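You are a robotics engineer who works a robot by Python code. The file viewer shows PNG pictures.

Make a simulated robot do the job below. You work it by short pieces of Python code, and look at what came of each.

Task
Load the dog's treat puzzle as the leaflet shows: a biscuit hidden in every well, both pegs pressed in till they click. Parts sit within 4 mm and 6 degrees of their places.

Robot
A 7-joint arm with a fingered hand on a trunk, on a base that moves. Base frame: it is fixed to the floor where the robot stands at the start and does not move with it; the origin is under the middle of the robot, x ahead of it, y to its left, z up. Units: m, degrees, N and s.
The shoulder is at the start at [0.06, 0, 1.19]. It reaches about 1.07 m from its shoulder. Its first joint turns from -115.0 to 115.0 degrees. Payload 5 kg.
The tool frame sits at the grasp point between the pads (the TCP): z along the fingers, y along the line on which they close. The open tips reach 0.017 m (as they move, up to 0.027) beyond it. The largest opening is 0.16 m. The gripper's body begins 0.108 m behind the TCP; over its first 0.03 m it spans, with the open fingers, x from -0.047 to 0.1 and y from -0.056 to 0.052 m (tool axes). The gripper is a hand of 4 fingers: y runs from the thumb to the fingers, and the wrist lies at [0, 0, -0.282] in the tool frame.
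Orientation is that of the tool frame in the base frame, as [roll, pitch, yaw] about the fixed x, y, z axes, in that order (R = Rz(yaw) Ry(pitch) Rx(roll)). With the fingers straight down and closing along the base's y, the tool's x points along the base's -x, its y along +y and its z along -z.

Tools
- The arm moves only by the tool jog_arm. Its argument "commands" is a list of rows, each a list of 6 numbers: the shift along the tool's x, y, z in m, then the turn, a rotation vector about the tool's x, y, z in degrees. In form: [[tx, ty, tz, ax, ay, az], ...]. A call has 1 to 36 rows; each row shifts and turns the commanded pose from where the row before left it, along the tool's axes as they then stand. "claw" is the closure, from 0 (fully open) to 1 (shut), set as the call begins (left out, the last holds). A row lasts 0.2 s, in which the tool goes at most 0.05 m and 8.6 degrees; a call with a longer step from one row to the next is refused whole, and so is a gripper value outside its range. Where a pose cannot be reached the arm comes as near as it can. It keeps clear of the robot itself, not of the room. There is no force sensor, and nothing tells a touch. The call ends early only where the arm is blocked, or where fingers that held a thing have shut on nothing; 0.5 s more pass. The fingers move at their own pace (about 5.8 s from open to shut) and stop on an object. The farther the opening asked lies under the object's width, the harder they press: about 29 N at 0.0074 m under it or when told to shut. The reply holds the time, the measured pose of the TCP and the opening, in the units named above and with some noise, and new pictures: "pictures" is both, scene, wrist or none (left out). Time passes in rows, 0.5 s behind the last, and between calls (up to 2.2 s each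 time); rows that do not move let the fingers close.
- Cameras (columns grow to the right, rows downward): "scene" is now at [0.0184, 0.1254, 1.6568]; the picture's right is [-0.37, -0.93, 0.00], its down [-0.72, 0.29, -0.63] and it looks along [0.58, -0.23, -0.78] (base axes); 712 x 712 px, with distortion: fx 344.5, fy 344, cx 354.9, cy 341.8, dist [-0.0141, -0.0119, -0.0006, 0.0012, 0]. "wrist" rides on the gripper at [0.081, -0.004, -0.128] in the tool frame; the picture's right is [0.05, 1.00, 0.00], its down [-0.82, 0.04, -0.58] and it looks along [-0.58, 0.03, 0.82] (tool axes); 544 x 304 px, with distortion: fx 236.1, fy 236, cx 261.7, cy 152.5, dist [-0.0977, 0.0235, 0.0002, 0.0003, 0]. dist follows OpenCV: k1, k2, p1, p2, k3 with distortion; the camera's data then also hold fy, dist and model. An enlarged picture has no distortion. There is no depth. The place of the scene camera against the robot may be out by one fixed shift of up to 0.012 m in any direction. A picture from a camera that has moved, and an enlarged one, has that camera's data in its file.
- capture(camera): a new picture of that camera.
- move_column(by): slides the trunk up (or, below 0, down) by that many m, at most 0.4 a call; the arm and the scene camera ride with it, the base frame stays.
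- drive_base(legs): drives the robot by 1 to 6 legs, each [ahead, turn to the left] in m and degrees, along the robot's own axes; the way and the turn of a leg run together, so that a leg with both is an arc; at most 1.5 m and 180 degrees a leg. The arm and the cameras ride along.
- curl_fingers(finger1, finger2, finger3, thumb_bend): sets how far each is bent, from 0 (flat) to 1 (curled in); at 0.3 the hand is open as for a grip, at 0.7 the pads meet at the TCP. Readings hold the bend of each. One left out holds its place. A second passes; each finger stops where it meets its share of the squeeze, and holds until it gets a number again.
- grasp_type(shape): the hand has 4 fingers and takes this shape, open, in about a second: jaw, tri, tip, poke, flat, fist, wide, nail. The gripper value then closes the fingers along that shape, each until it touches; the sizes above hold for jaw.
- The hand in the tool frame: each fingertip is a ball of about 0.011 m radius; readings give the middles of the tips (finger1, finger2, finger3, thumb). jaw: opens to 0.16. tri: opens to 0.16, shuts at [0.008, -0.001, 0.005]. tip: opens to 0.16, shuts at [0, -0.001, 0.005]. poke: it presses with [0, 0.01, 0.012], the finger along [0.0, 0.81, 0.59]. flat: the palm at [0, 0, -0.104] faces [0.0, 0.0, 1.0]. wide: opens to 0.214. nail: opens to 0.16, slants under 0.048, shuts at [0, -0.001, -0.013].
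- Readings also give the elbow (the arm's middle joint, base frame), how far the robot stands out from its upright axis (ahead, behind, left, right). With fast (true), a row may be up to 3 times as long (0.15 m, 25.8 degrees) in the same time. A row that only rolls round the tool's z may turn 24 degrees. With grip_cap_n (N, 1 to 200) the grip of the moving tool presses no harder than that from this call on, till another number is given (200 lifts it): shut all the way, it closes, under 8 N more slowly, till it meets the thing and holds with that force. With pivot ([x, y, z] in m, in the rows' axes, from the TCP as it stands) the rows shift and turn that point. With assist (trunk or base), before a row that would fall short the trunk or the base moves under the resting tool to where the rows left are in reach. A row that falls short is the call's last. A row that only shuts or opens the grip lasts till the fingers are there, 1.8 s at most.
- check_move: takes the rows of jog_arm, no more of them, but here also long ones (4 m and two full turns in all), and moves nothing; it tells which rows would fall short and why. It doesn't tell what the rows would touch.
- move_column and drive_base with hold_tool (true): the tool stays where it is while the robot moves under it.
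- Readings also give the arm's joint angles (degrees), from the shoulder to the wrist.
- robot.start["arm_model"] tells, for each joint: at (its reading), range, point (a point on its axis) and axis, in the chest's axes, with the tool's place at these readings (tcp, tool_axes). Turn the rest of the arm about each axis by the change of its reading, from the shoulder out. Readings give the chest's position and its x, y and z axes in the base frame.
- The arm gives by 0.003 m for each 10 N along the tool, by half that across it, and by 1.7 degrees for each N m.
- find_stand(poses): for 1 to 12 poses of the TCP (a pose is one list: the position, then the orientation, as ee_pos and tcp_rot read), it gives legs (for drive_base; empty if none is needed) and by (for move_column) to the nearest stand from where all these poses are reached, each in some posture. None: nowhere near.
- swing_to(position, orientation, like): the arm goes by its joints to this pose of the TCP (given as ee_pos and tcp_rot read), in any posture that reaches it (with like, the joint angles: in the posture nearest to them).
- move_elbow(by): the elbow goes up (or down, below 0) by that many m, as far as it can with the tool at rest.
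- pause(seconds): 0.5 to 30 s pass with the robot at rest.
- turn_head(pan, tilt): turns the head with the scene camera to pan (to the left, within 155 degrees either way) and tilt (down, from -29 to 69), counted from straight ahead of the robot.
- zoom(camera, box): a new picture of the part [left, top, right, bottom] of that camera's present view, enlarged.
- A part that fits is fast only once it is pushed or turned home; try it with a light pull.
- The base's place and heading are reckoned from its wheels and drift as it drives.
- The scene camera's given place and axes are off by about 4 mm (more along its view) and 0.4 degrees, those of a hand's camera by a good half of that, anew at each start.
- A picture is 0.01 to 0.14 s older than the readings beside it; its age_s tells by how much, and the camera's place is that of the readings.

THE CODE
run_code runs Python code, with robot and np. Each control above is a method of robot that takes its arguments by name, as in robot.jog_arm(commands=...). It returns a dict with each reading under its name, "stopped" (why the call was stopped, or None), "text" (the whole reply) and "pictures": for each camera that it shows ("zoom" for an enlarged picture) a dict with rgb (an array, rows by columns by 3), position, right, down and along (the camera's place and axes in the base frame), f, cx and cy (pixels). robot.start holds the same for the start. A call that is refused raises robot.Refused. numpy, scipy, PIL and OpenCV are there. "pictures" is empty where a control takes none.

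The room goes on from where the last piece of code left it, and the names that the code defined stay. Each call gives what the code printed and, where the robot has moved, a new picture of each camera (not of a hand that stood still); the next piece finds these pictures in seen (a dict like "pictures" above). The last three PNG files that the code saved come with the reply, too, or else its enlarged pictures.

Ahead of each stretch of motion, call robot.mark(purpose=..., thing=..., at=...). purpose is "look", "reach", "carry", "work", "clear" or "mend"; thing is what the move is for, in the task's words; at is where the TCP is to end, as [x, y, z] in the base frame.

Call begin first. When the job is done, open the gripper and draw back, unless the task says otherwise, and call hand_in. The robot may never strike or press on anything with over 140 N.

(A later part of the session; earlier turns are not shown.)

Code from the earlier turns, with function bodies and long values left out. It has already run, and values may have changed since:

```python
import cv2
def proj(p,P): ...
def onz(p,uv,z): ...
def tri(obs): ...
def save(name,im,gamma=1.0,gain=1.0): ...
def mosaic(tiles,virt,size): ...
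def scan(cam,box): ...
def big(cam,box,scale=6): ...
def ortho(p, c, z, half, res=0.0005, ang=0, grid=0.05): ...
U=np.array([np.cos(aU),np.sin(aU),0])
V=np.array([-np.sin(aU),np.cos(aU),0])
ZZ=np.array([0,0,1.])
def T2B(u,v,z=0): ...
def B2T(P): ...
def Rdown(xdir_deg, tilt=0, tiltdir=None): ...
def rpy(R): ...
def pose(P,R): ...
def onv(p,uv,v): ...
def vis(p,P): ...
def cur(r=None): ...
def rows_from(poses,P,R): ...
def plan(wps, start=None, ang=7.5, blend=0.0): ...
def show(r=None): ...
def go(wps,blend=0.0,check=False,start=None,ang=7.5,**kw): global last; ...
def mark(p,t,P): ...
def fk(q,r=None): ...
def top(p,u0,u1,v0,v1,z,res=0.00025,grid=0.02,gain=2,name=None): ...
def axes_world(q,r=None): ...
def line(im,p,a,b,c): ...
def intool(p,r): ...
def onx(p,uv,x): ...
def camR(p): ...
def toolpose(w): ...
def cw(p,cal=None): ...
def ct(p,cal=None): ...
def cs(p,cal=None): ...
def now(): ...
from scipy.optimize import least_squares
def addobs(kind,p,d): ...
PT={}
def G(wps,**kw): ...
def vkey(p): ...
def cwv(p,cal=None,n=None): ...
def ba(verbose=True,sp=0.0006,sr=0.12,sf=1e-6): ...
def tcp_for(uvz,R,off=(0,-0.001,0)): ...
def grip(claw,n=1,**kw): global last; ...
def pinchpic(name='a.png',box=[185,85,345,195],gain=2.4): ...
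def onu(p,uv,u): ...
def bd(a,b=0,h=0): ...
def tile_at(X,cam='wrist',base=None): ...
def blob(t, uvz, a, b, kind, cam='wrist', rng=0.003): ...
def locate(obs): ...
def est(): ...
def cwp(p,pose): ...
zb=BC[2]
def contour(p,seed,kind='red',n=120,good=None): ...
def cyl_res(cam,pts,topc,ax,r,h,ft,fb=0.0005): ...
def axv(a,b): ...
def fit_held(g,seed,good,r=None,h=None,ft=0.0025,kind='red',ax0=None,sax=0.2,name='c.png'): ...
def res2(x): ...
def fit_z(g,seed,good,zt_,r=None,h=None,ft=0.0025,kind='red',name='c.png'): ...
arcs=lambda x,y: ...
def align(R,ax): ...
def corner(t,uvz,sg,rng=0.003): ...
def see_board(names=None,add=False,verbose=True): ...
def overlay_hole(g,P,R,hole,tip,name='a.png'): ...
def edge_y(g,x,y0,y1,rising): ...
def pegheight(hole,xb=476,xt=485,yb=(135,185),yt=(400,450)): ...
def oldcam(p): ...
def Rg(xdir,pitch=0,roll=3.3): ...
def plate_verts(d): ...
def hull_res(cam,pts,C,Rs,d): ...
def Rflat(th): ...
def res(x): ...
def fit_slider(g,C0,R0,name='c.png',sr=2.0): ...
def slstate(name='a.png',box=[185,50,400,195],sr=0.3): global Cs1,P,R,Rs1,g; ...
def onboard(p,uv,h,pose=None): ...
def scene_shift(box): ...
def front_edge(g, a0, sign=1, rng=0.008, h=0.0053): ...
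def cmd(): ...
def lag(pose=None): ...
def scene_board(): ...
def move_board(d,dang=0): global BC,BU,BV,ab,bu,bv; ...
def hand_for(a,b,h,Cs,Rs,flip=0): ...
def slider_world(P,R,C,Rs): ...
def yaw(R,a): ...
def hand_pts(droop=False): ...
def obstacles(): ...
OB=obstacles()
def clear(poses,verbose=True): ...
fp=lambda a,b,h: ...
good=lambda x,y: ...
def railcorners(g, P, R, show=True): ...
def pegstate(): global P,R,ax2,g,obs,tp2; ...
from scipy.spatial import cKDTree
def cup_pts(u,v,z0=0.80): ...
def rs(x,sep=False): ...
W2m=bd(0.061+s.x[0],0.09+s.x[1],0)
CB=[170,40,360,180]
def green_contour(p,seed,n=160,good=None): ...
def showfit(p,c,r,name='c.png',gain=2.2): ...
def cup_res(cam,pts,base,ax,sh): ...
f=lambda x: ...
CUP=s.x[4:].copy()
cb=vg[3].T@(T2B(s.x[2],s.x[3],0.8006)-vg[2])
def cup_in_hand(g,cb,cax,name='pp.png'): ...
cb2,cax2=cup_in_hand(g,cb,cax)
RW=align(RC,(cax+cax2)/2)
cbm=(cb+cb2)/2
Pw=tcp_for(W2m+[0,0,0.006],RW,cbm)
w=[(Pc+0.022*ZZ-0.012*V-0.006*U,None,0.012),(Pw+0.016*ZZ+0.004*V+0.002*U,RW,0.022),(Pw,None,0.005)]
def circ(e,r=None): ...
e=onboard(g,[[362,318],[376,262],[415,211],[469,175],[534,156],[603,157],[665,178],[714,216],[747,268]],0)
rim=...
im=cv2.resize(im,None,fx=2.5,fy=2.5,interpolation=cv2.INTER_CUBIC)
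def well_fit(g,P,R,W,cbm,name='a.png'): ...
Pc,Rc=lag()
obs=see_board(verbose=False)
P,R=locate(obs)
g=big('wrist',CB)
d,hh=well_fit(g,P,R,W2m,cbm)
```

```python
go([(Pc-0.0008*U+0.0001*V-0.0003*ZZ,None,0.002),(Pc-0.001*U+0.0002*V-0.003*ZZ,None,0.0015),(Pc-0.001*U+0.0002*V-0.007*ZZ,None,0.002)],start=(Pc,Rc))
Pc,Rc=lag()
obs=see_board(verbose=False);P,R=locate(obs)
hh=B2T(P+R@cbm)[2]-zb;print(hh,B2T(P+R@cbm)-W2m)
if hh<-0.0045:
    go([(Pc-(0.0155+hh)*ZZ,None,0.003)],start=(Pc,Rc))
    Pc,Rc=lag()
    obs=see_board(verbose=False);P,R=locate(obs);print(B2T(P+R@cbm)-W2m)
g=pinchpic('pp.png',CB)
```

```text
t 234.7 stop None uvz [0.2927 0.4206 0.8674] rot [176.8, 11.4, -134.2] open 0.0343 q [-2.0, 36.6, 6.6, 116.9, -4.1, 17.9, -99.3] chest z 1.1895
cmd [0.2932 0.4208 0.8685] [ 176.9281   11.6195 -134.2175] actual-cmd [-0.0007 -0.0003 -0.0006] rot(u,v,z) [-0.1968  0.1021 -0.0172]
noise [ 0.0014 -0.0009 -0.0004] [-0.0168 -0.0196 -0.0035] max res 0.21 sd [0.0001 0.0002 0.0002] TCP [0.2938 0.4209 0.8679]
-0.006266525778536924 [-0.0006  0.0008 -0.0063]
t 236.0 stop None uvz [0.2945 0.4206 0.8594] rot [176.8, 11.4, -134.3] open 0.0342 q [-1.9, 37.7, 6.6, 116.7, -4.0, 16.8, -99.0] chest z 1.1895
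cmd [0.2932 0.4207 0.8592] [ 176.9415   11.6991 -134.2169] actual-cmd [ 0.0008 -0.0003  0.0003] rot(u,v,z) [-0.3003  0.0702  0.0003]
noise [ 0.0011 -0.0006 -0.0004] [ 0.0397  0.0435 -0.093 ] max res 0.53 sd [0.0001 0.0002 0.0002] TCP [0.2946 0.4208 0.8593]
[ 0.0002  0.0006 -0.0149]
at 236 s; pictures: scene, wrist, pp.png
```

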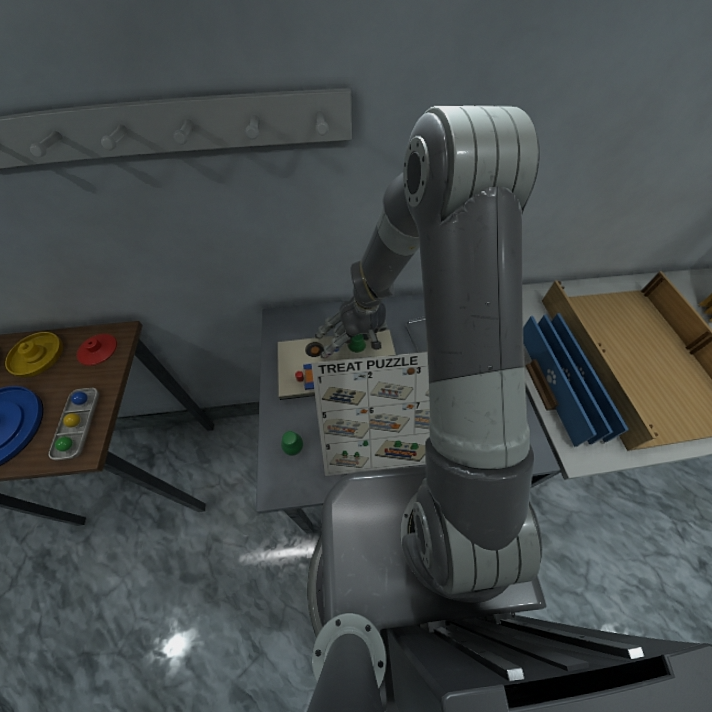

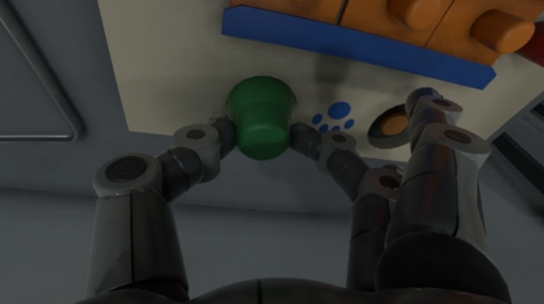

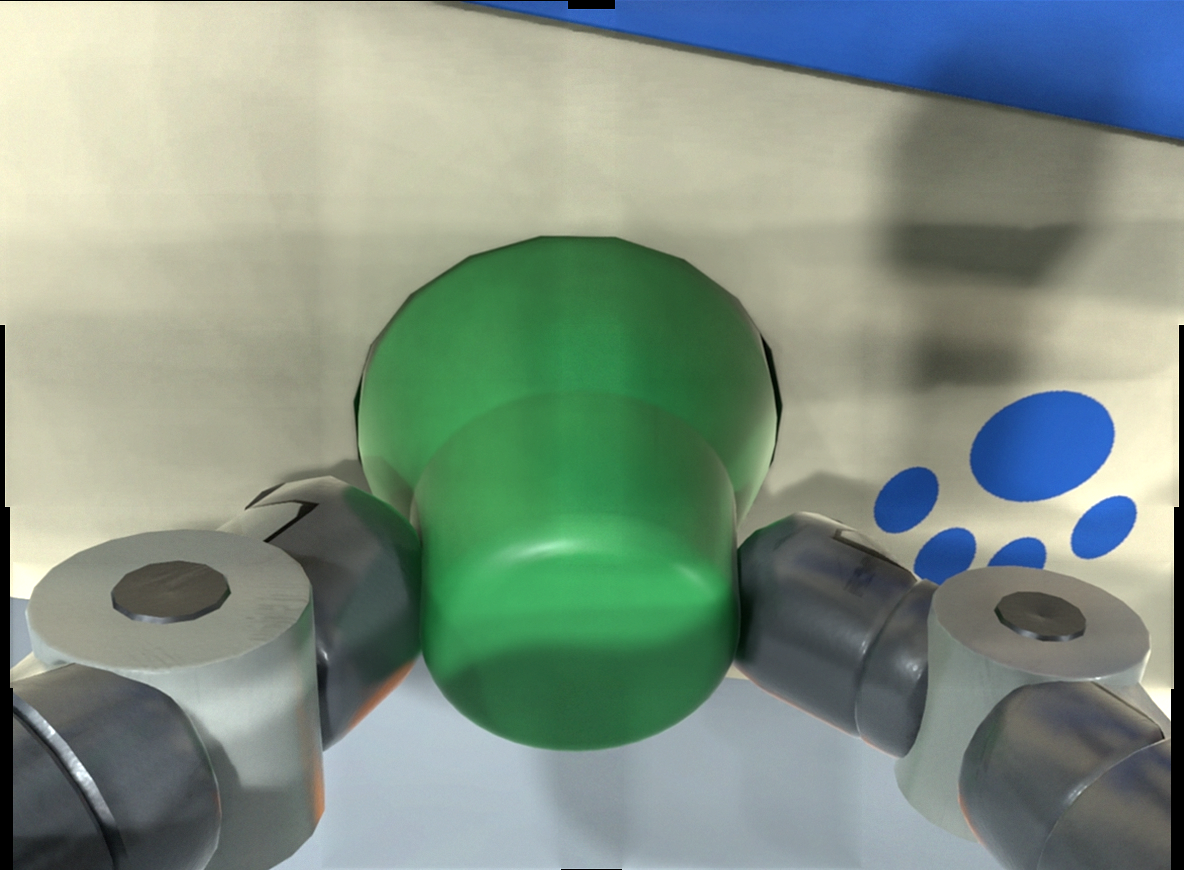

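```python
mark('clear','far cup',Pc+0.035*ZZ)
grip(0.69,grip_cap_n=15)
Pc,Rc=lag()
obs=see_board(verbose=False);P,R=locate(obs)
g=pinchpic('pp.png',CB);cam=cwp(g,(P,R));c=green_contour(g,(570,560),200,lambda x,y:y>470)
def cup_world(cam,c,W,z0):
    A=lambda x:(ZZ+x[3]*U+x[4]*V)/np.linalg.norm([x[3],x[4],1])
    f=lambda x:np.r_[cup_res(cam,c,T2B(*(W+x[:3]-1)),A(x-1),CUP)*1e3,(x[:2]-1)*1500,(x[3:]-1)*10]
    s=least_squares(f,np.r_[0,0,z0,0,0]+1,x_scale=[0.001]*3+[0.02]*2,diff_step=5e-5,loss='soft_l1',f_scale=0.15)
    print('base-place',s.x[:3]-1,'tilt deg',np.degrees(s.x[3:]-1));return s
s=cup_world(cam,c,W2m,-0.015);showfit(g,c,s.fun,'pp.png')
OB['cupW2']=cup_pts(*W2m[:2],zb-0.015-0.005);OB.pop('cup1')
pts=[]
for a_,r_,h_ in ((-0.106,0.0103,0.026),(0.106,0.0103,0.026),(-0.061,0.01,0.027),(0,0.01,0.027),(0.061,0.01,0.027)):
    for t_ in np.linspace(0,6.283,12):
        for rr,hh_ in ((r_,h_),(0.004,h_),(r_,h_-0.01)): pts.append(bd(a_+rr*np.cos(t_),rr*np.sin(t_),hh_))
OB['knobs']=cKDTree(np.array(pts))
C1=np.array([0.0973,0.161,0.8006])
RC1=Rg(190,10);Pg=tcp_for(C1+[0,0,0.0465],RC1,(0,-0.0015,0.005))
w=[(Pc+0.036*ZZ,None,0.012),(T2B(0.20,0.40,0.90),Rg(235,10),0.03),(T2B(0.105,0.31,0.90),Rg(195,10),0.03),(Pg+0.045*ZZ+0.012*V,RC1,0.028),(Pg+0.032*ZZ,None,0.009)]
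pl=plan(w,(Pc,Rc),blend=0.03)+[(Pg,RC1)];print(len(pl));print(clear(pl[3:],False))
for p_,r_ in pl[:6]: print(B2T(p_))
go(w+[(Pg,RC1,0.01)],start=(Pc,Rc),blend=0.03,check=True)
```

```text
t 237.5 stop None uvz [0.2944 0.4206 0.8594] rot [176.8, 11.4, -134.2] open 0.0501 q [-1.9, 37.7, 6.6, 116.7, -4.0, 16.8, -99.0] chest z 1.1895
[-0.0002, 0.0352, 0.0058] [0.0001, -0.0365, 0.004] [0.03, 0.58, 0.02, 0.57]
cmd [0.2935 0.4212 0.859 ] [ 176.9136   11.5983 -134.252 ] actual-cmd [ 0.0004 -0.0008  0.0005] rot(u,v,z) [-0.1973  0.0612  0.0871]
noise [ 0.001  -0.0005 -0.0004] [ 0.0331  0.0359 -0.0904] max res 0.43 sd [0.0001 0.0002 0.0002] TCP [0.2945 0.4208 0.8592]
base-place [ 0.001  -0.0005 -0.0168] tilt deg [-2.5611  5.6423]
23
{'leaflet': (0.031, 13, [-0.04, -0.04, -0.12]), 'props': (0.089, 1, [0.08, -0.0, -0.13]), 'blue': (0.419, 0, [0.0, -0.06, -0.05]), 'wall': (0.11, 5, [-0.03, 0.12, -0.02]), 'cupW2': (0.011, 0, [0.0, -0.03, 0.0]), 'knobs': (0.029, 8, [0.0, -0.03, 0.0])}
[0.2935 0.4212 0.871 ]
[0.2927 0.421  0.8825]
[0.2862 0.4196 0.8909]
[0.2763 0.4173 0.8949]
[0.2623 0.4141 0.8967]
[0.2467 0.4106 0.8975]
26 every row is in reach
fingertips at the last pose, as now bent (base frame): [[0.523, 0.095, 0.865], [0.49, 0.009, 0.848], [0.568, 0.057, 0.878], [0.442, -0.045, 0.846]]
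at 237 s; pictures: scene, wrist, pp.png
```

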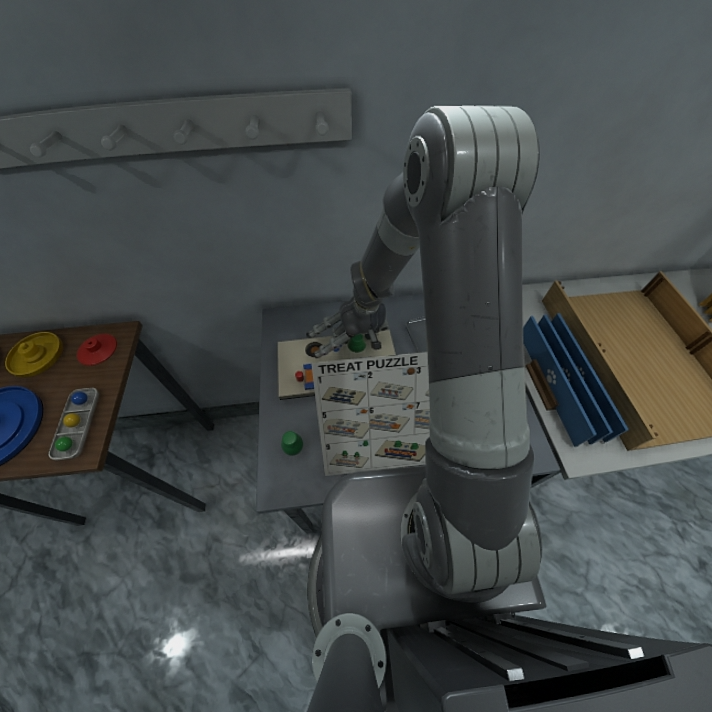

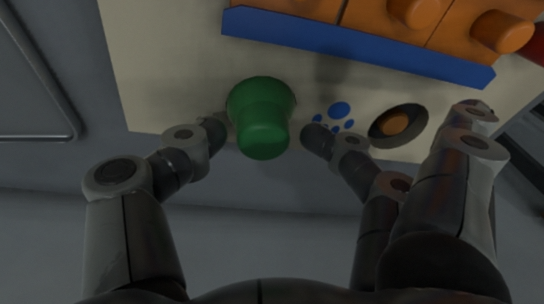

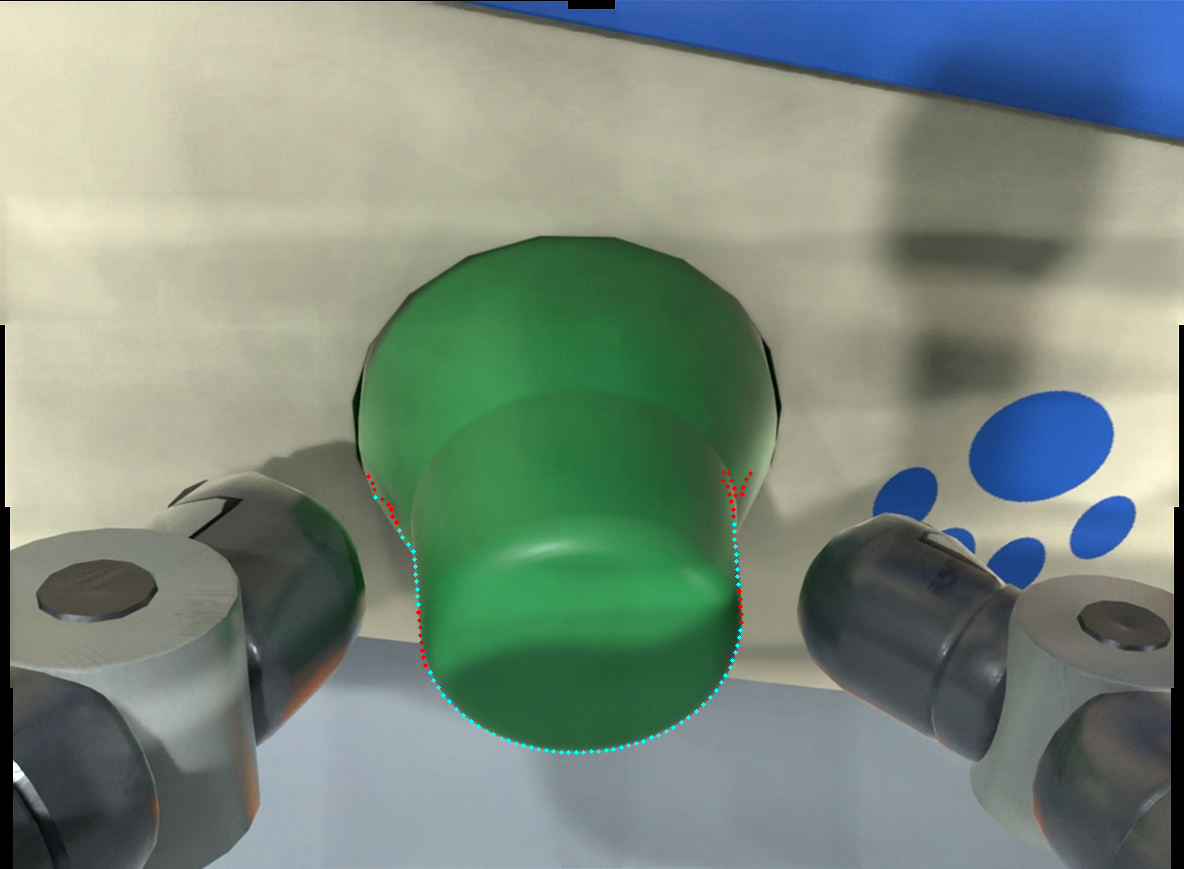

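```python
w=[(Pc+0.042*ZZ,None,0.014),(T2B(0.20,0.40,0.902),Rg(235,10),0.03),(T2B(0.10,0.31,0.90),Rg(195,10),0.03),(Pg+0.045*ZZ+0.012*V,RC1,0.028),(Pg+0.032*ZZ,None,0.009)]
pl=plan(w,(Pc,Rc),blend=0.03)+[(Pg,RC1)];print(len(pl));print(clear(pl[3:],False))
mark('reach','near cup',Pg)
go(w,start=(Pc,Rc),blend=0.03)
Pc,Rc=lag();P,R=est()
g=pinchpic('pp.png',CB);cam=cwp(g,(P,R));c=green_contour(g,(570,400))
f=lambda x:cup_res(cam,c,T2B(x[0],x[1],0.801),ZZ,CUP)*1e3
s=least_squares(f,C1[:2],x_scale=0.001,diff_step=3e-4,loss='soft_l1',f_scale=0.2);print(s.x,np.abs(s.fun).mean());showfit(g,c,s.fun,'pp.png')
```

```text
23
{'leaflet': (0.034, 13, [-0.04, -0.04, -0.12]), 'props': (0.091, 1, [0.08, -0.0, -0.13]), 'blue': (0.42, 0, [0.0, -0.06, -0.05]), 'wall': (0.11, 5, [-0.03, 0.12, -0.02]), 'cupW2': (0.016, 0, [0.0, -0.03, 0.0]), 'knobs': (0.03, 8, [0.0, -0.03, 0.0])}
t 242.3 stop None uvz [0.0972 0.162  0.8821] rot [176.6, 10.0, 138.0] open 0.0505 q [-88.6, 33.5, -37.4, 132.4, 15.4, 30.0, 12.9] chest z 1.19
cmd [0.0968 0.1615 0.8839] [176.6638  10.0362 137.8507] actual-cmd [ 0.0008  0.0013 -0.0014] rot(u,v,z) [0.1176 0.0858 0.1687]
[0.0982 0.1591] 0.16925492341058074
at 242 s; pictures: scene, wrist, pp.png
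```

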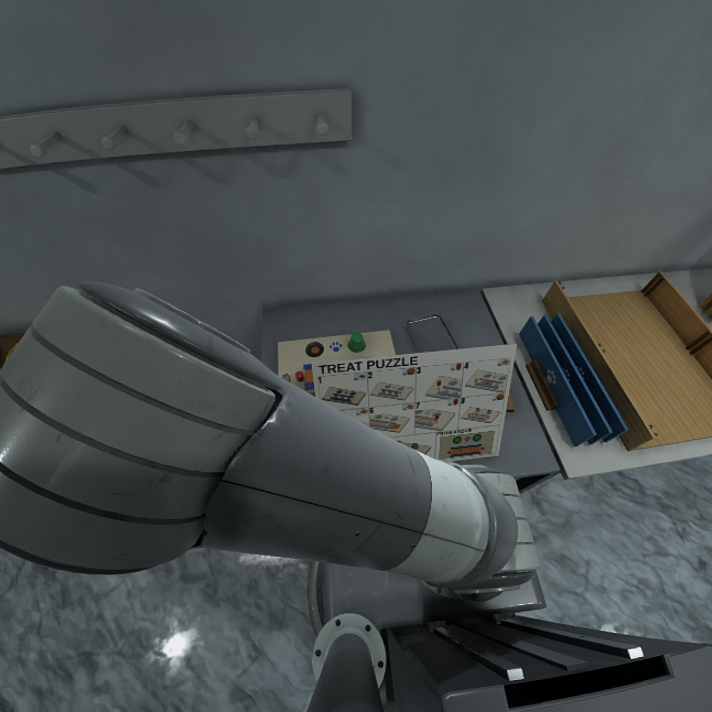

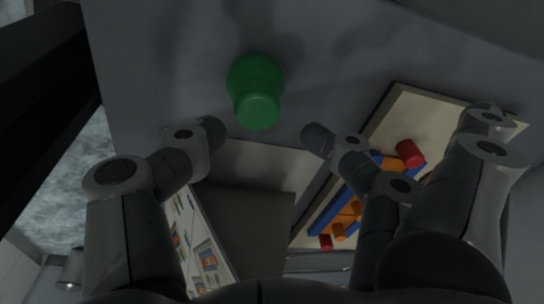

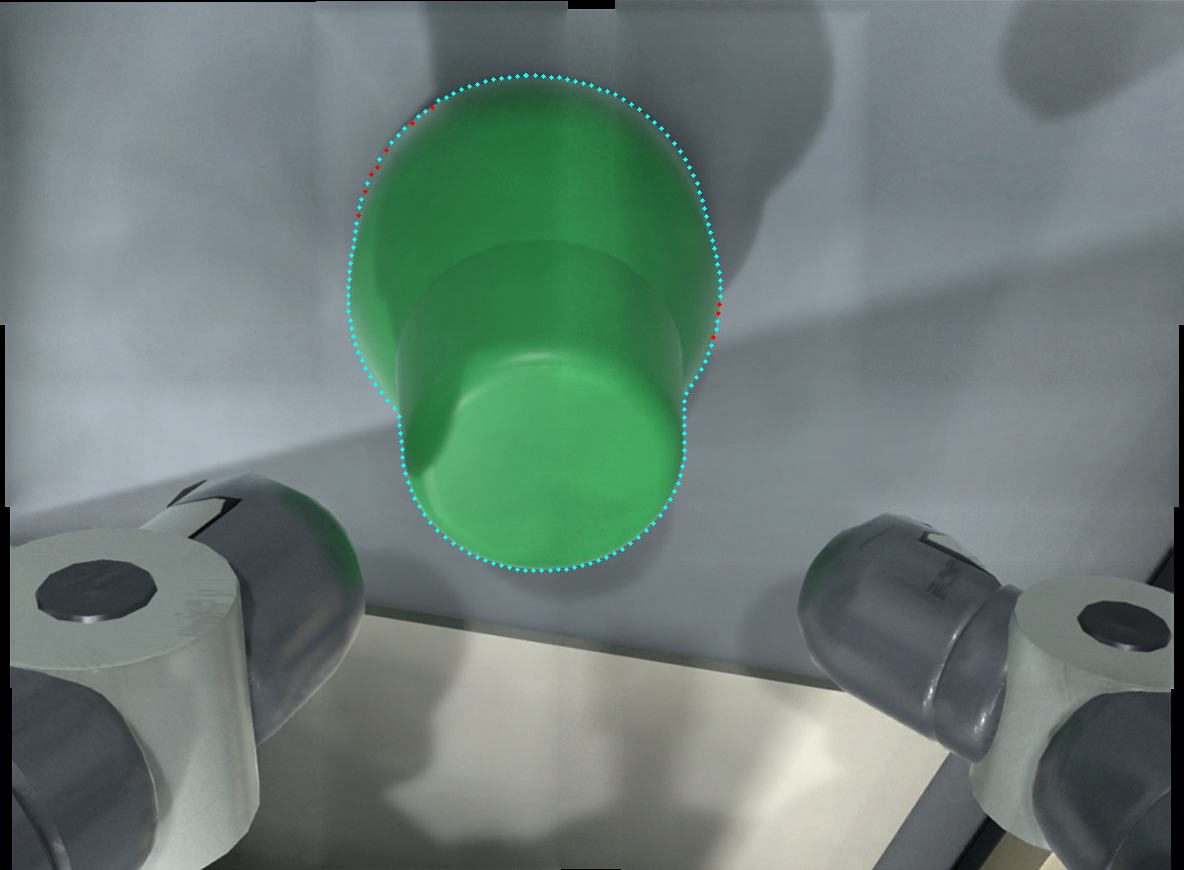

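```python
gside=big('wrist',[300,125,440,265]);poseside=(P.copy(),R.copy())
C1=np.array([s.x[0],s.x[1],0.801])
Pg=tcp_for(C1+[0,0,0.046],RC1,(0,-0.0012,0.005))+(Pc-P)*[0.7,0.7,0.3]
go([(Pg+0.018*ZZ,RC1,0.008),(Pg,RC1,0.006)],start=(Pc,Rc))
Pc,Rc=lag();P,R=est()
g=pinchpic('pp.png',CB);cam=cwp(g,(P,R));c=green_contour(g,(570,560))
f=lambda x:np.r_[cup_res(cam,c,T2B(*(x-1)),ZZ,CUP)*1e3]
s=least_squares(f,C1+1,x_scale=0.001,diff_step=5e-5,loss='soft_l1',f_scale=0.2);print(s.x-1,np.abs(s.fun).mean());showfit(g,c,s.fun,'pp.png')
cb=R.T@(T2B(*(s.x-1))-P);cax=R.T@ZZ;print('base in tool',cb,cax,'neck',cb+cax*0.0465)
save('b.png',gside['rgb'],gain=2.2)
```

```text
t 243.8 stop None uvz [0.097  0.1589 0.8539] rot [176.6, 9.9, 138.1] open 0.0505 q [-86.1, 37.5, -33.9, 132.0, 21.2, 26.0, 10.7] chest z 1.1896
cmd [0.0967 0.1591 0.8525] [176.6955   9.9939 137.807 ] actual-cmd [ 0.0002 -0.0005  0.0008] rot(u,v,z) [0.1502 0.1214 0.2531]
[0.0991 0.1581 0.8002] 0.07357600138345352
base in tool [ 0.007  -0.0041  0.0525] [-0.1719  0.0597 -0.9833] neck [-0.001  -0.0013  0.0068]
at 244 s; pictures: scene, wrist, pp.png, b.png
```

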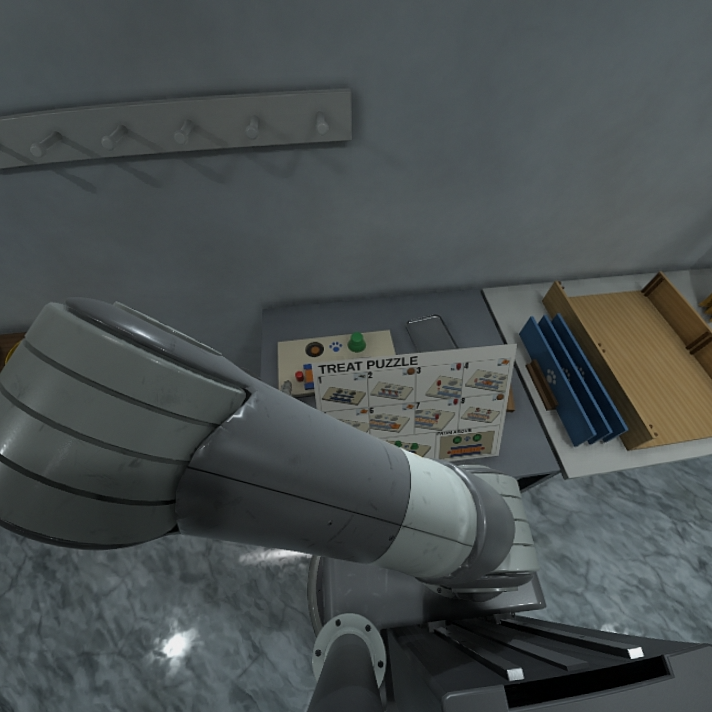

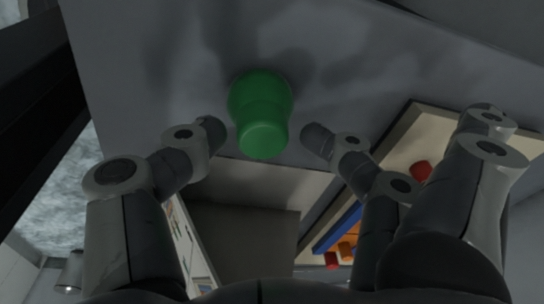

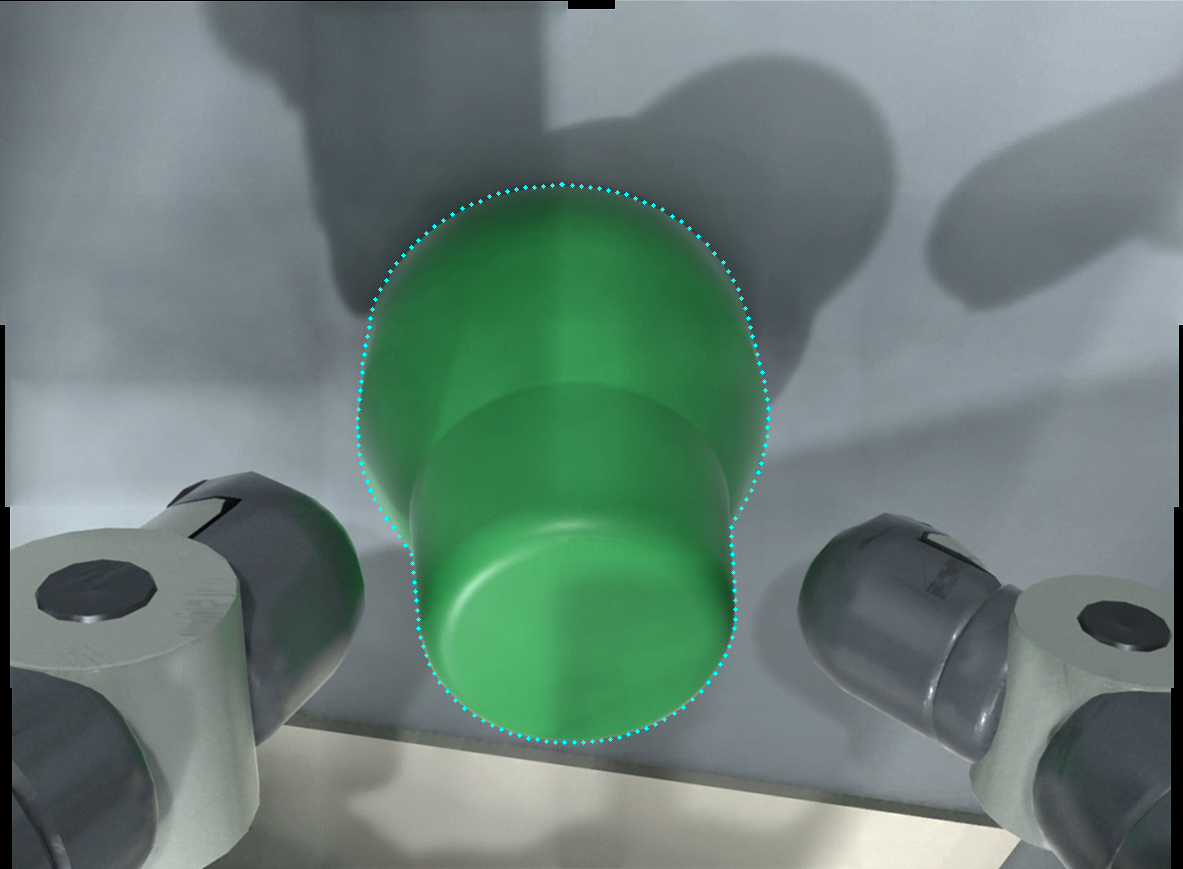

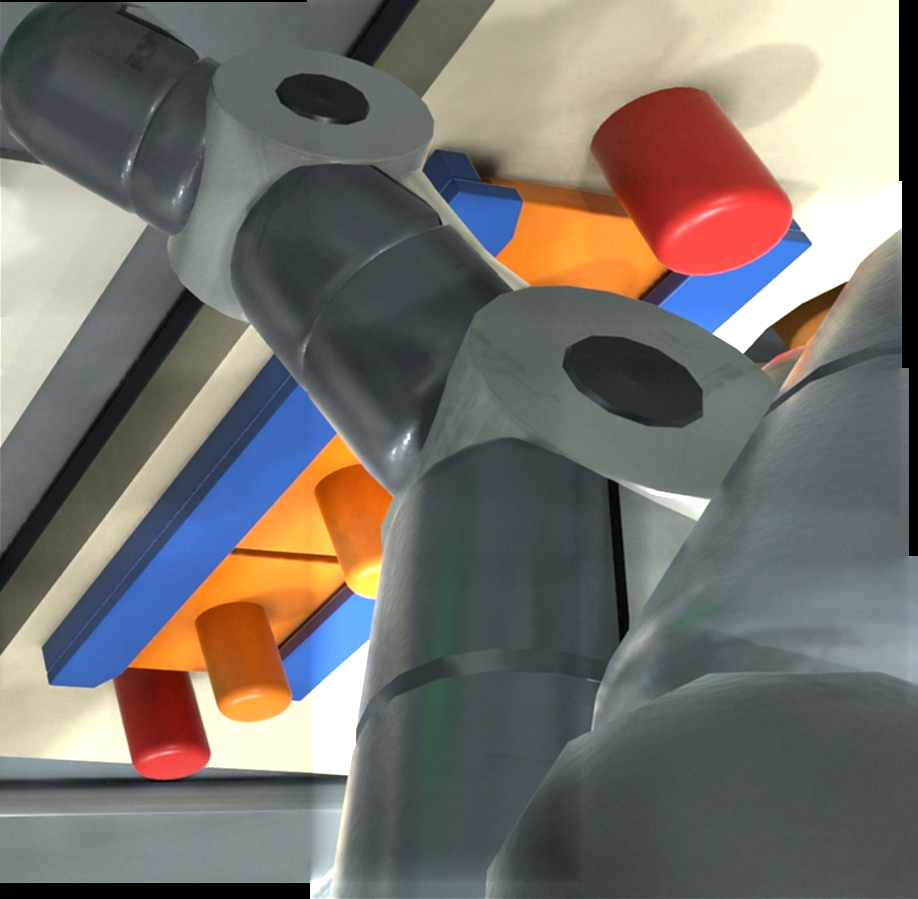

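```python
W1m=bd(-0.0613,0.0903,0)
grip(0.87,grip_cap_n=12)
mark('carry','near cup',tcp_for(W1m+[0,0,-0.015],RC1,cb))
Pc,Rc=lag()
go([(Pc+0.02*ZZ,None,0.007)],start=(Pc,Rc))
Pc,Rc=lag();P,R=est()
g=pinchpic('pp.png',CB)
def cup_in_hand(g,cb,cax,name='pp.png'):
    c=green_contour(g,(570,560),200,lambda x,y:y<465 or y>690);cam=ct(g)
    A=lambda x:np.array([x[3],x[4],-1])/np.linalg.norm([x[3],x[4],1])
    f=lambda x:np.r_[cup_res(cam,c,x[:3]-1,A(x-1),CUP)*1e3,(x[2]-1-cb[2])*500]
    s=least_squares(f,np.r_[cb,cax[:2]/-cax[2]]+1,x_scale=[0.001]*3+[0.02]*2,diff_step=5e-5,loss='soft_l1',f_scale=0.15)
    if name: showfit(g,c,s.fun,name)
    print('base',s.x[:3]-1,'axis',A(s.x-1),'res',np.abs(s.fun).mean().round(2));return s.x[:3]-1,A(s.x-1)
cb2,cax2=cup_in_hand(g,cb,cax)
```

```text
t 245.1 stop None uvz [0.0968 0.1588 0.8539] rot [176.6, 9.9, 138.1] open 0.0326 q [-86.1, 37.4, -33.8, 132.0, 21.3, 26.0, 10.7] chest z 1.1896
[-0.0006, 0.0251, 0.0062] [-0.0005, -0.0293, 0.0036] [0.14, 0.63, 0.16, 0.61]
cmd [0.0963 0.1594 0.8524] [176.682   10.0003 137.7709] actual-cmd [ 0.0003 -0.0009  0.0009] rot(u,v,z) [0.1298 0.1389 0.2912]
t 246.2 stop None uvz [0.0955 0.1587 0.8729] rot [176.5, 9.9, 138.1] open 0.0326 q [-88.7, 34.8, -36.8, 132.6, 18.3, 28.7, 11.6] chest z 1.1896
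cmd [0.0964 0.1593 0.8725] [176.6636   9.9834 137.7638] actual-cmd [-0.0003 -0.0005  0.0001] rot(u,v,z) [0.1226 0.0985 0.382 ]
base [ 0.0069 -0.0034  0.0526] axis [-0.1742  0.0462 -0.9836] res 0.06
at 246 s; pictures: scene, wrist, pp.png
```

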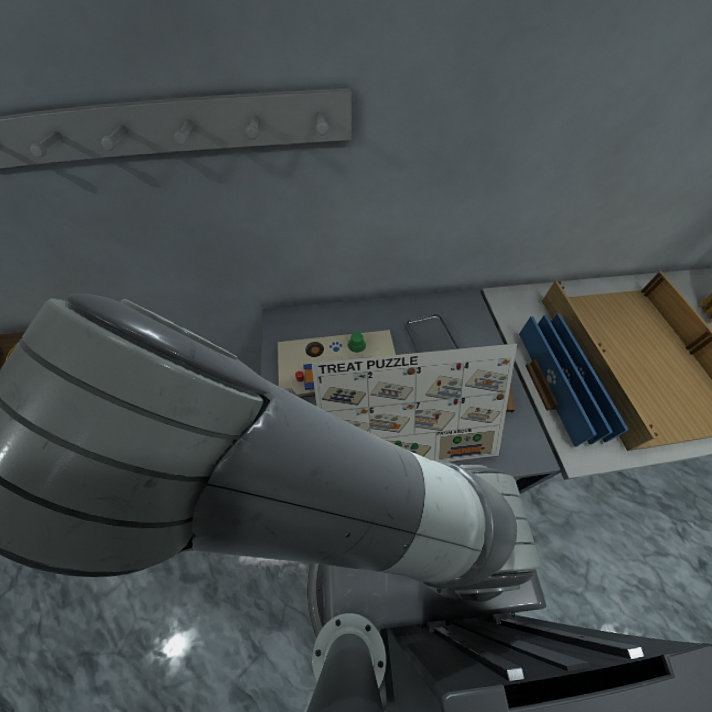

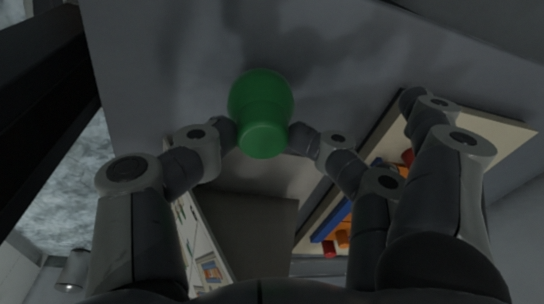

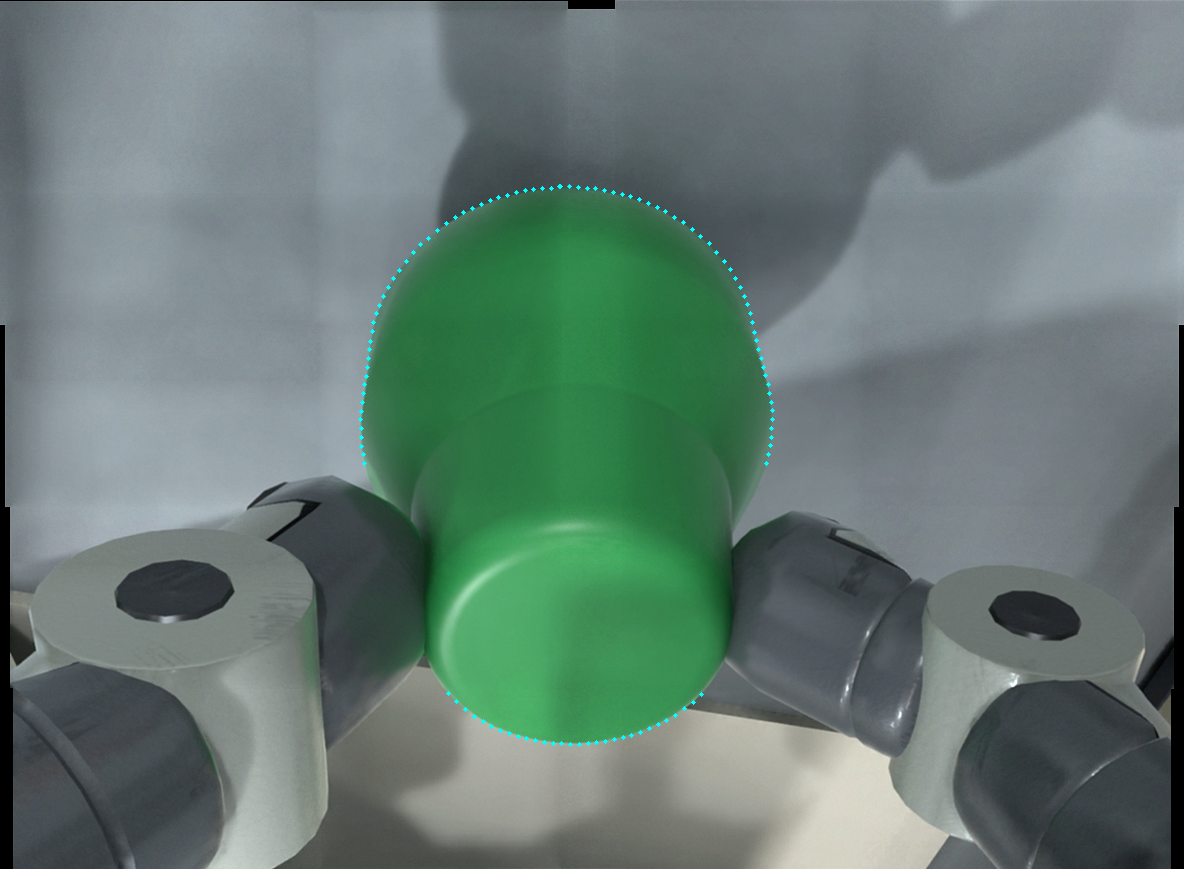

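```python
cbm=cb2+np.array([0.0003,0,-0.0007])
RW=align(Rg(195,10),(cax+2*cax2)/np.linalg.norm(cax+2*cax2));Pw=tcp_for(W1m+[0,0,0.006],RW,cbm)
w=[(T2B(0.094,0.195,0.915),None,0.018),(T2B(0.105,0.28,0.927),None,0.03),(T2B(0.158,0.395,0.92),RW,0.03),(Pw+0.016*ZZ,RW,0.016),(Pw,None,0.005)]
pl=plan(w,(Pc,Rc),blend=0.025);print(len(pl),B2T(Pw));o=clear(pl,False);print(o)
print(clear([(Pw-0.021*ZZ-0.012*RW[:,1],RW)],False))
cl=[OB['knobs'].query(np.array([B2T(p_+r_@cbm)+rr*np.array([np.cos(a),np.sin(a),0]) for rr in (0,0.013,0.026) for a in np.linspace(0,6.28,16)]))[0].min() for p_,r_ in pl];print(np.round(cl,3))
assert min(cl)>0.015 and min(v[0] for v in o.values())>0.02
go(w,start=(Pc,Rc),blend=0.025,check=True)
go(w,start=(Pc,Rc),blend=0.025)
Pc,Rc=lag();P,R=est()
obs=see_board();P,R=locate(obs)
g=pinchpic('pp.png',CB);d,hh=well_fit(g,P,R,W1m,cbm)
```

```text
19 [0.1704 0.4229 0.8817]
{'leaflet': (0.029, 6, [-0.04, -0.04, -0.12]), 'props': (0.119, 8, [0.0, -0.06, -0.05]), 'blue': (0.572, 18, [-0.04, -0.04, -0.12]), 'wall': (0.05, 18, [-0.03, 0.12, -0.02]), 'cupW2': (0.087, 18, [0.0, -0.03, 0.0]), 'knobs': (0.04, 18, [0.0, -0.04, -0.02])}
{'leaflet': (0.107, 0, [0.0, 0.0, -0.28]), 'props': (0.124, 0, [0.0, -0.06, -0.05]), 'blue': (0.566, 0, [-0.04, -0.04, -0.12]), 'wall': (0.061, 0, [-0.03, 0.12, -0.02]), 'cupW2': (0.083, 0, [0.0, -0.03, 0.0]), 'knobs': (0.017, 0, [0.0, -0.04, -0.02])}
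[0.131 0.122 0.113 0.103 0.078 0.053 0.031 0.024 0.023 0.02  0.022 0.03  0.038 0.045 0.051 0.054 0.055 0.055 0.056]
19 every row is in reach
fingertips at the last pose, as now bent (base frame): [[0.752, 0.179, 0.878], [0.734, 0.105, 0.877], [0.799, 0.143, 0.887], [0.702, 0.061, 0.877]]
t 250.4 stop None uvz [0.1695 0.4228 0.8817] rot [176.8, 10.0, 142.6] open 0.0326 q [-52.9, 46.7, -32.9, 102.5, 10.9, 42.5, -17.7] chest z 1.1898
cmd [0.1702 0.4229 0.8819] [177.0233   9.988  142.8628] actual-cmd [-0.0006  0.     -0.0001] rot(u,v,z) [ 0.2138  0.0623 -0.1453]
p4 d [-0.0001 -0.001 ]
bdFR d [-0.0018 -0.0007]
noise [0.0002 0.001  0.0007] [-0.042  -0.0641 -0.109 ] max res 1.15 sd [0.0005 0.0004 0.0006] TCP [0.169  0.4239 0.8828]
h 0.0071 well-model [-0.0002 -0.0003] cup-well [-0.0012  0.0015] res 0.08 0.03
at 250 s; pictures: scene, wrist, pp.png, a.png
```

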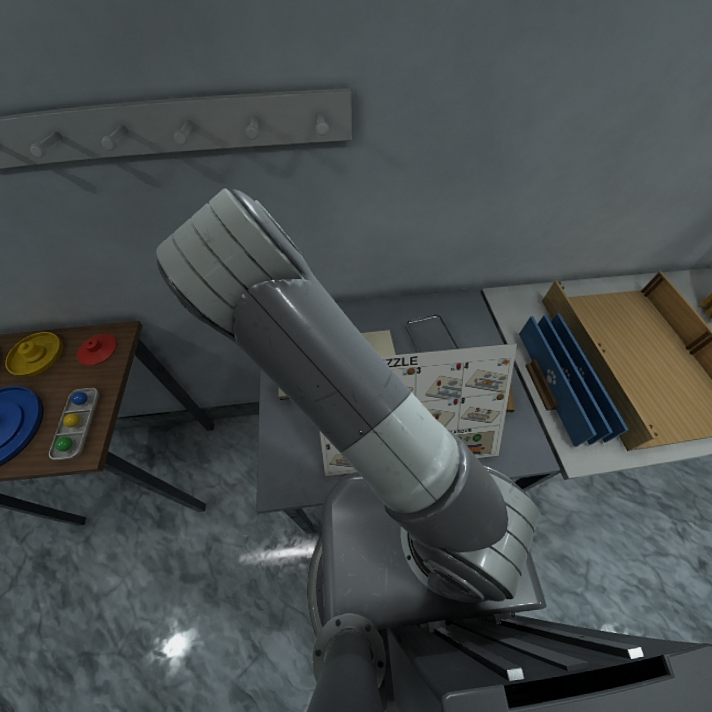

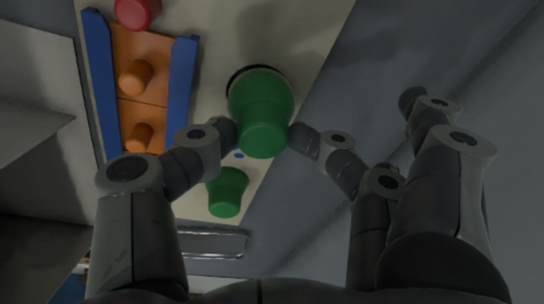

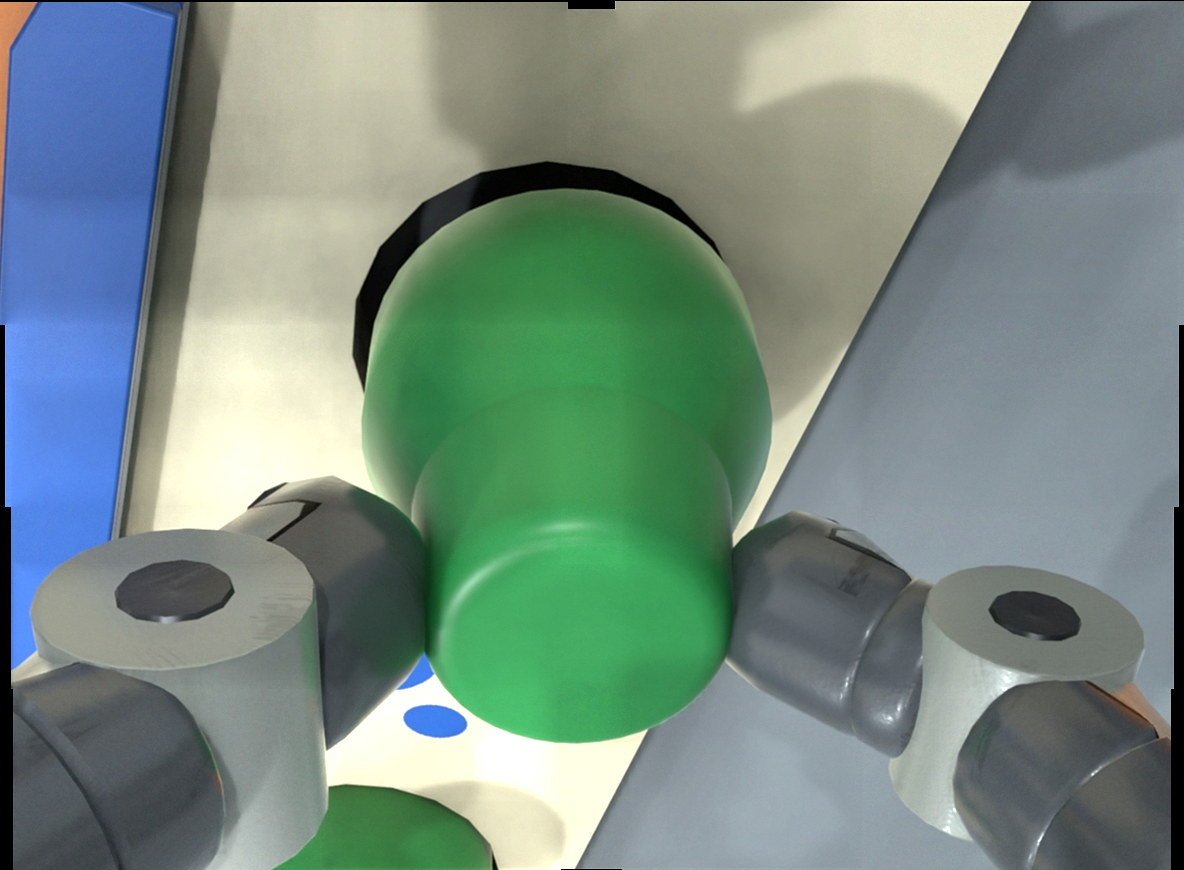

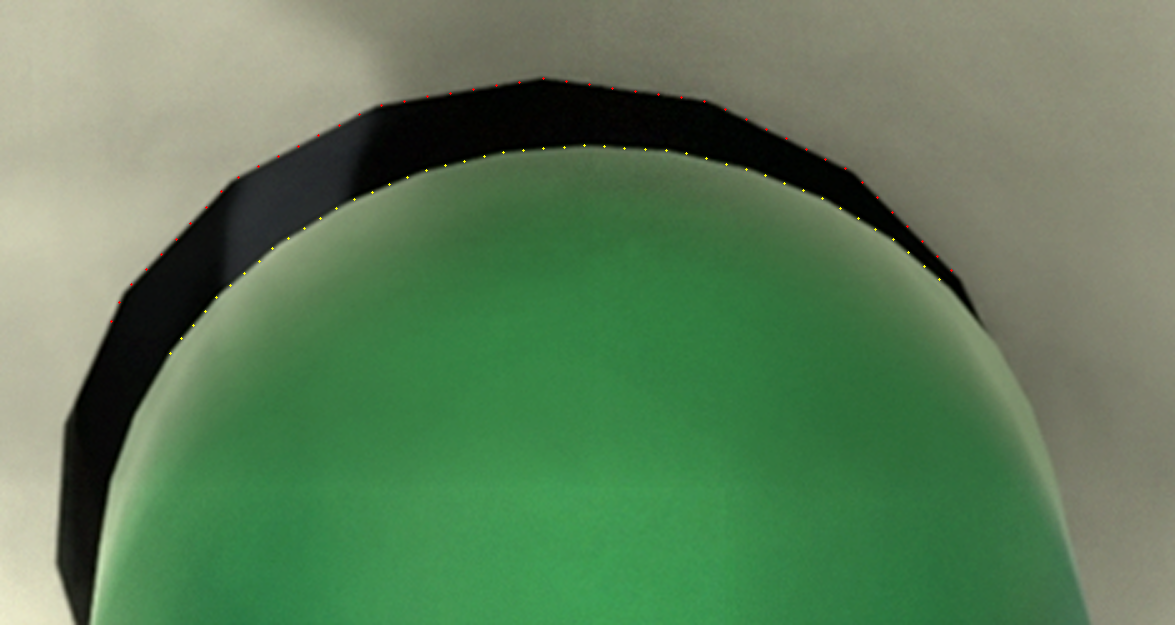

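```python
gr=big('wrist',[70,0,215,110]);cam=cwp(gr,(P,R));im=np.clip(gr['rgb']*2.4,0,255).astype(np.uint8).copy()
for k in ('rNL','rFL'): print(k,proj(cam,T2B(*PT[k])))
a=cv2.resize(im[40:140,50:250],None,fx=5,fy=5,interpolation=cv2.INTER_CUBIC);b=cv2.resize(im[230:330,620:820],None,fx=5,fy=5,interpolation=cv2.INTER_CUBIC)
save('a.png',im)
gk=big('wrist',[190,158,265,228]);save('b.png',gk['rgb'],gain=2.4)
```

```text
rNL [[84.7184 75.7857]]
rFL [[868.2875 316.7914]]
at 250 s; pictures: a.png, b.png
```

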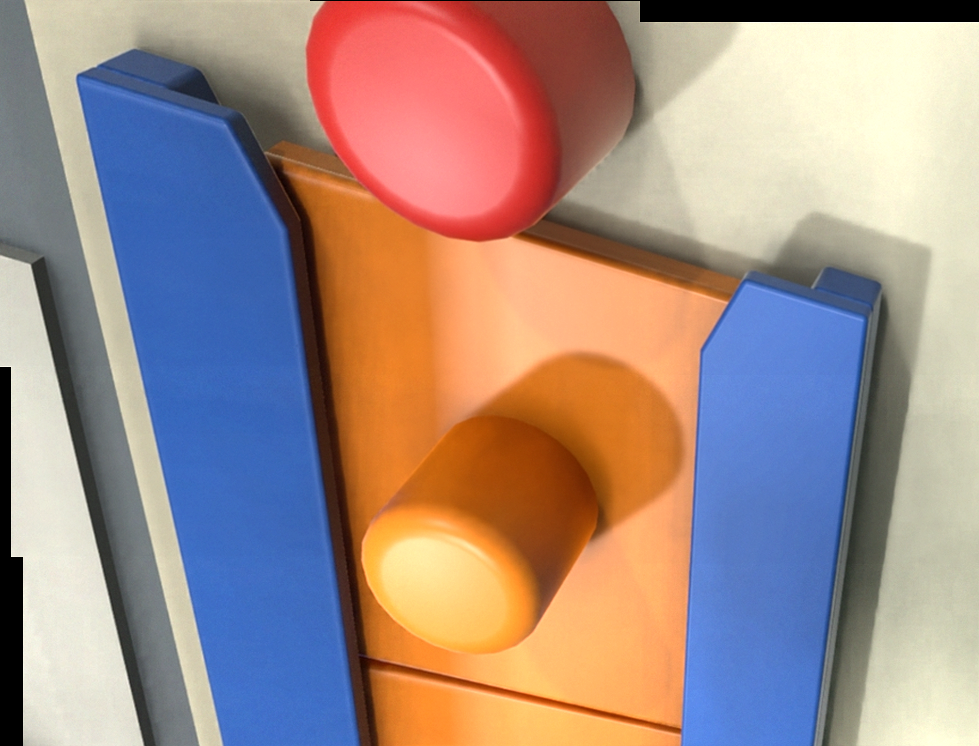

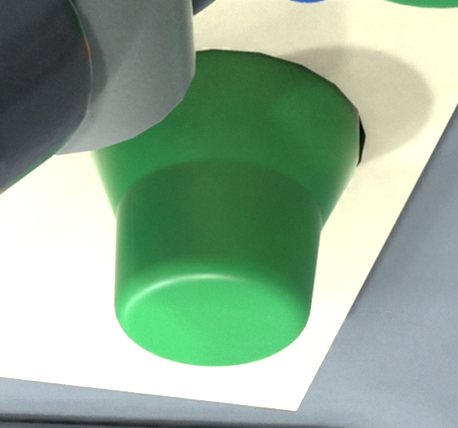

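```python
P,R=locate(obs+[(gr,'rNL',np.array([77.,75])),(gr,'rFL',np.array([867.,318]))]);posek=(P.copy(),R.copy())
d,hh=well_fit(g,P,R,W1m,cbm)
print('slider1 edges',onboard(gr,[[620,264],[520,694]],0.0055))
go([(Pc-d[0]*U-d[1]*V-0.002*ZZ,None,0.003),(Pc-d[0]*U-d[1]*V-(hh-0.0015)*ZZ,None,0.003)],start=(Pc,Rc))
Pc,Rc=lag()
obs=see_board(verbose=False);P,R=locate(obs)
g=big('wrist',CB);d,hh=well_fit(g,P,R,W1m,cbm)
gr=big('wrist',[70,0,215,110]);save('b.png',gr['rgb'],gain=2.4)
```

```text
noise [0.0003 0.0009 0.    ] [-0.0747 -0.2031 -0.1174] max res 1.2 sd [0.0001 0.0001 0.0002] TCP [0.1692 0.4239 0.8821]
h 0.0064 well-model [-0.0002 -0.0003] cup-well [-0.001   0.0016] res 0.08 0.02
slider1 edges [[-0.0909  0.0104]
 [-0.0309 -0.0015]]
t 251.3 stop None uvz [0.1709 0.4209 0.8769] rot [176.8, 10.0, 142.7] open 0.0326 q [-52.6, 47.0, -32.6, 102.9, 11.3, 41.7, -17.7] chest z 1.1898
cmd [0.1711 0.4215 0.8771] [177.0254  10.0319 142.8504] actual-cmd [ 0.     -0.0001 -0.0002] rot(u,v,z) [ 0.1736  0.1019 -0.1431]
noise [ 0.0006  0.0009 -0.0001] [ 0.0086 -0.0054  0.014 ] max res 0.18 sd [0.0006 0.0005 0.0007] TCP [0.1711 0.4228 0.8769]
h 0.0012 well-model [ 0.0004 -0.0001] cup-well [0.0002 0.0001] res 0.09 0.03
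at 251 s; pictures: scene, wrist, a.png, b.png
```

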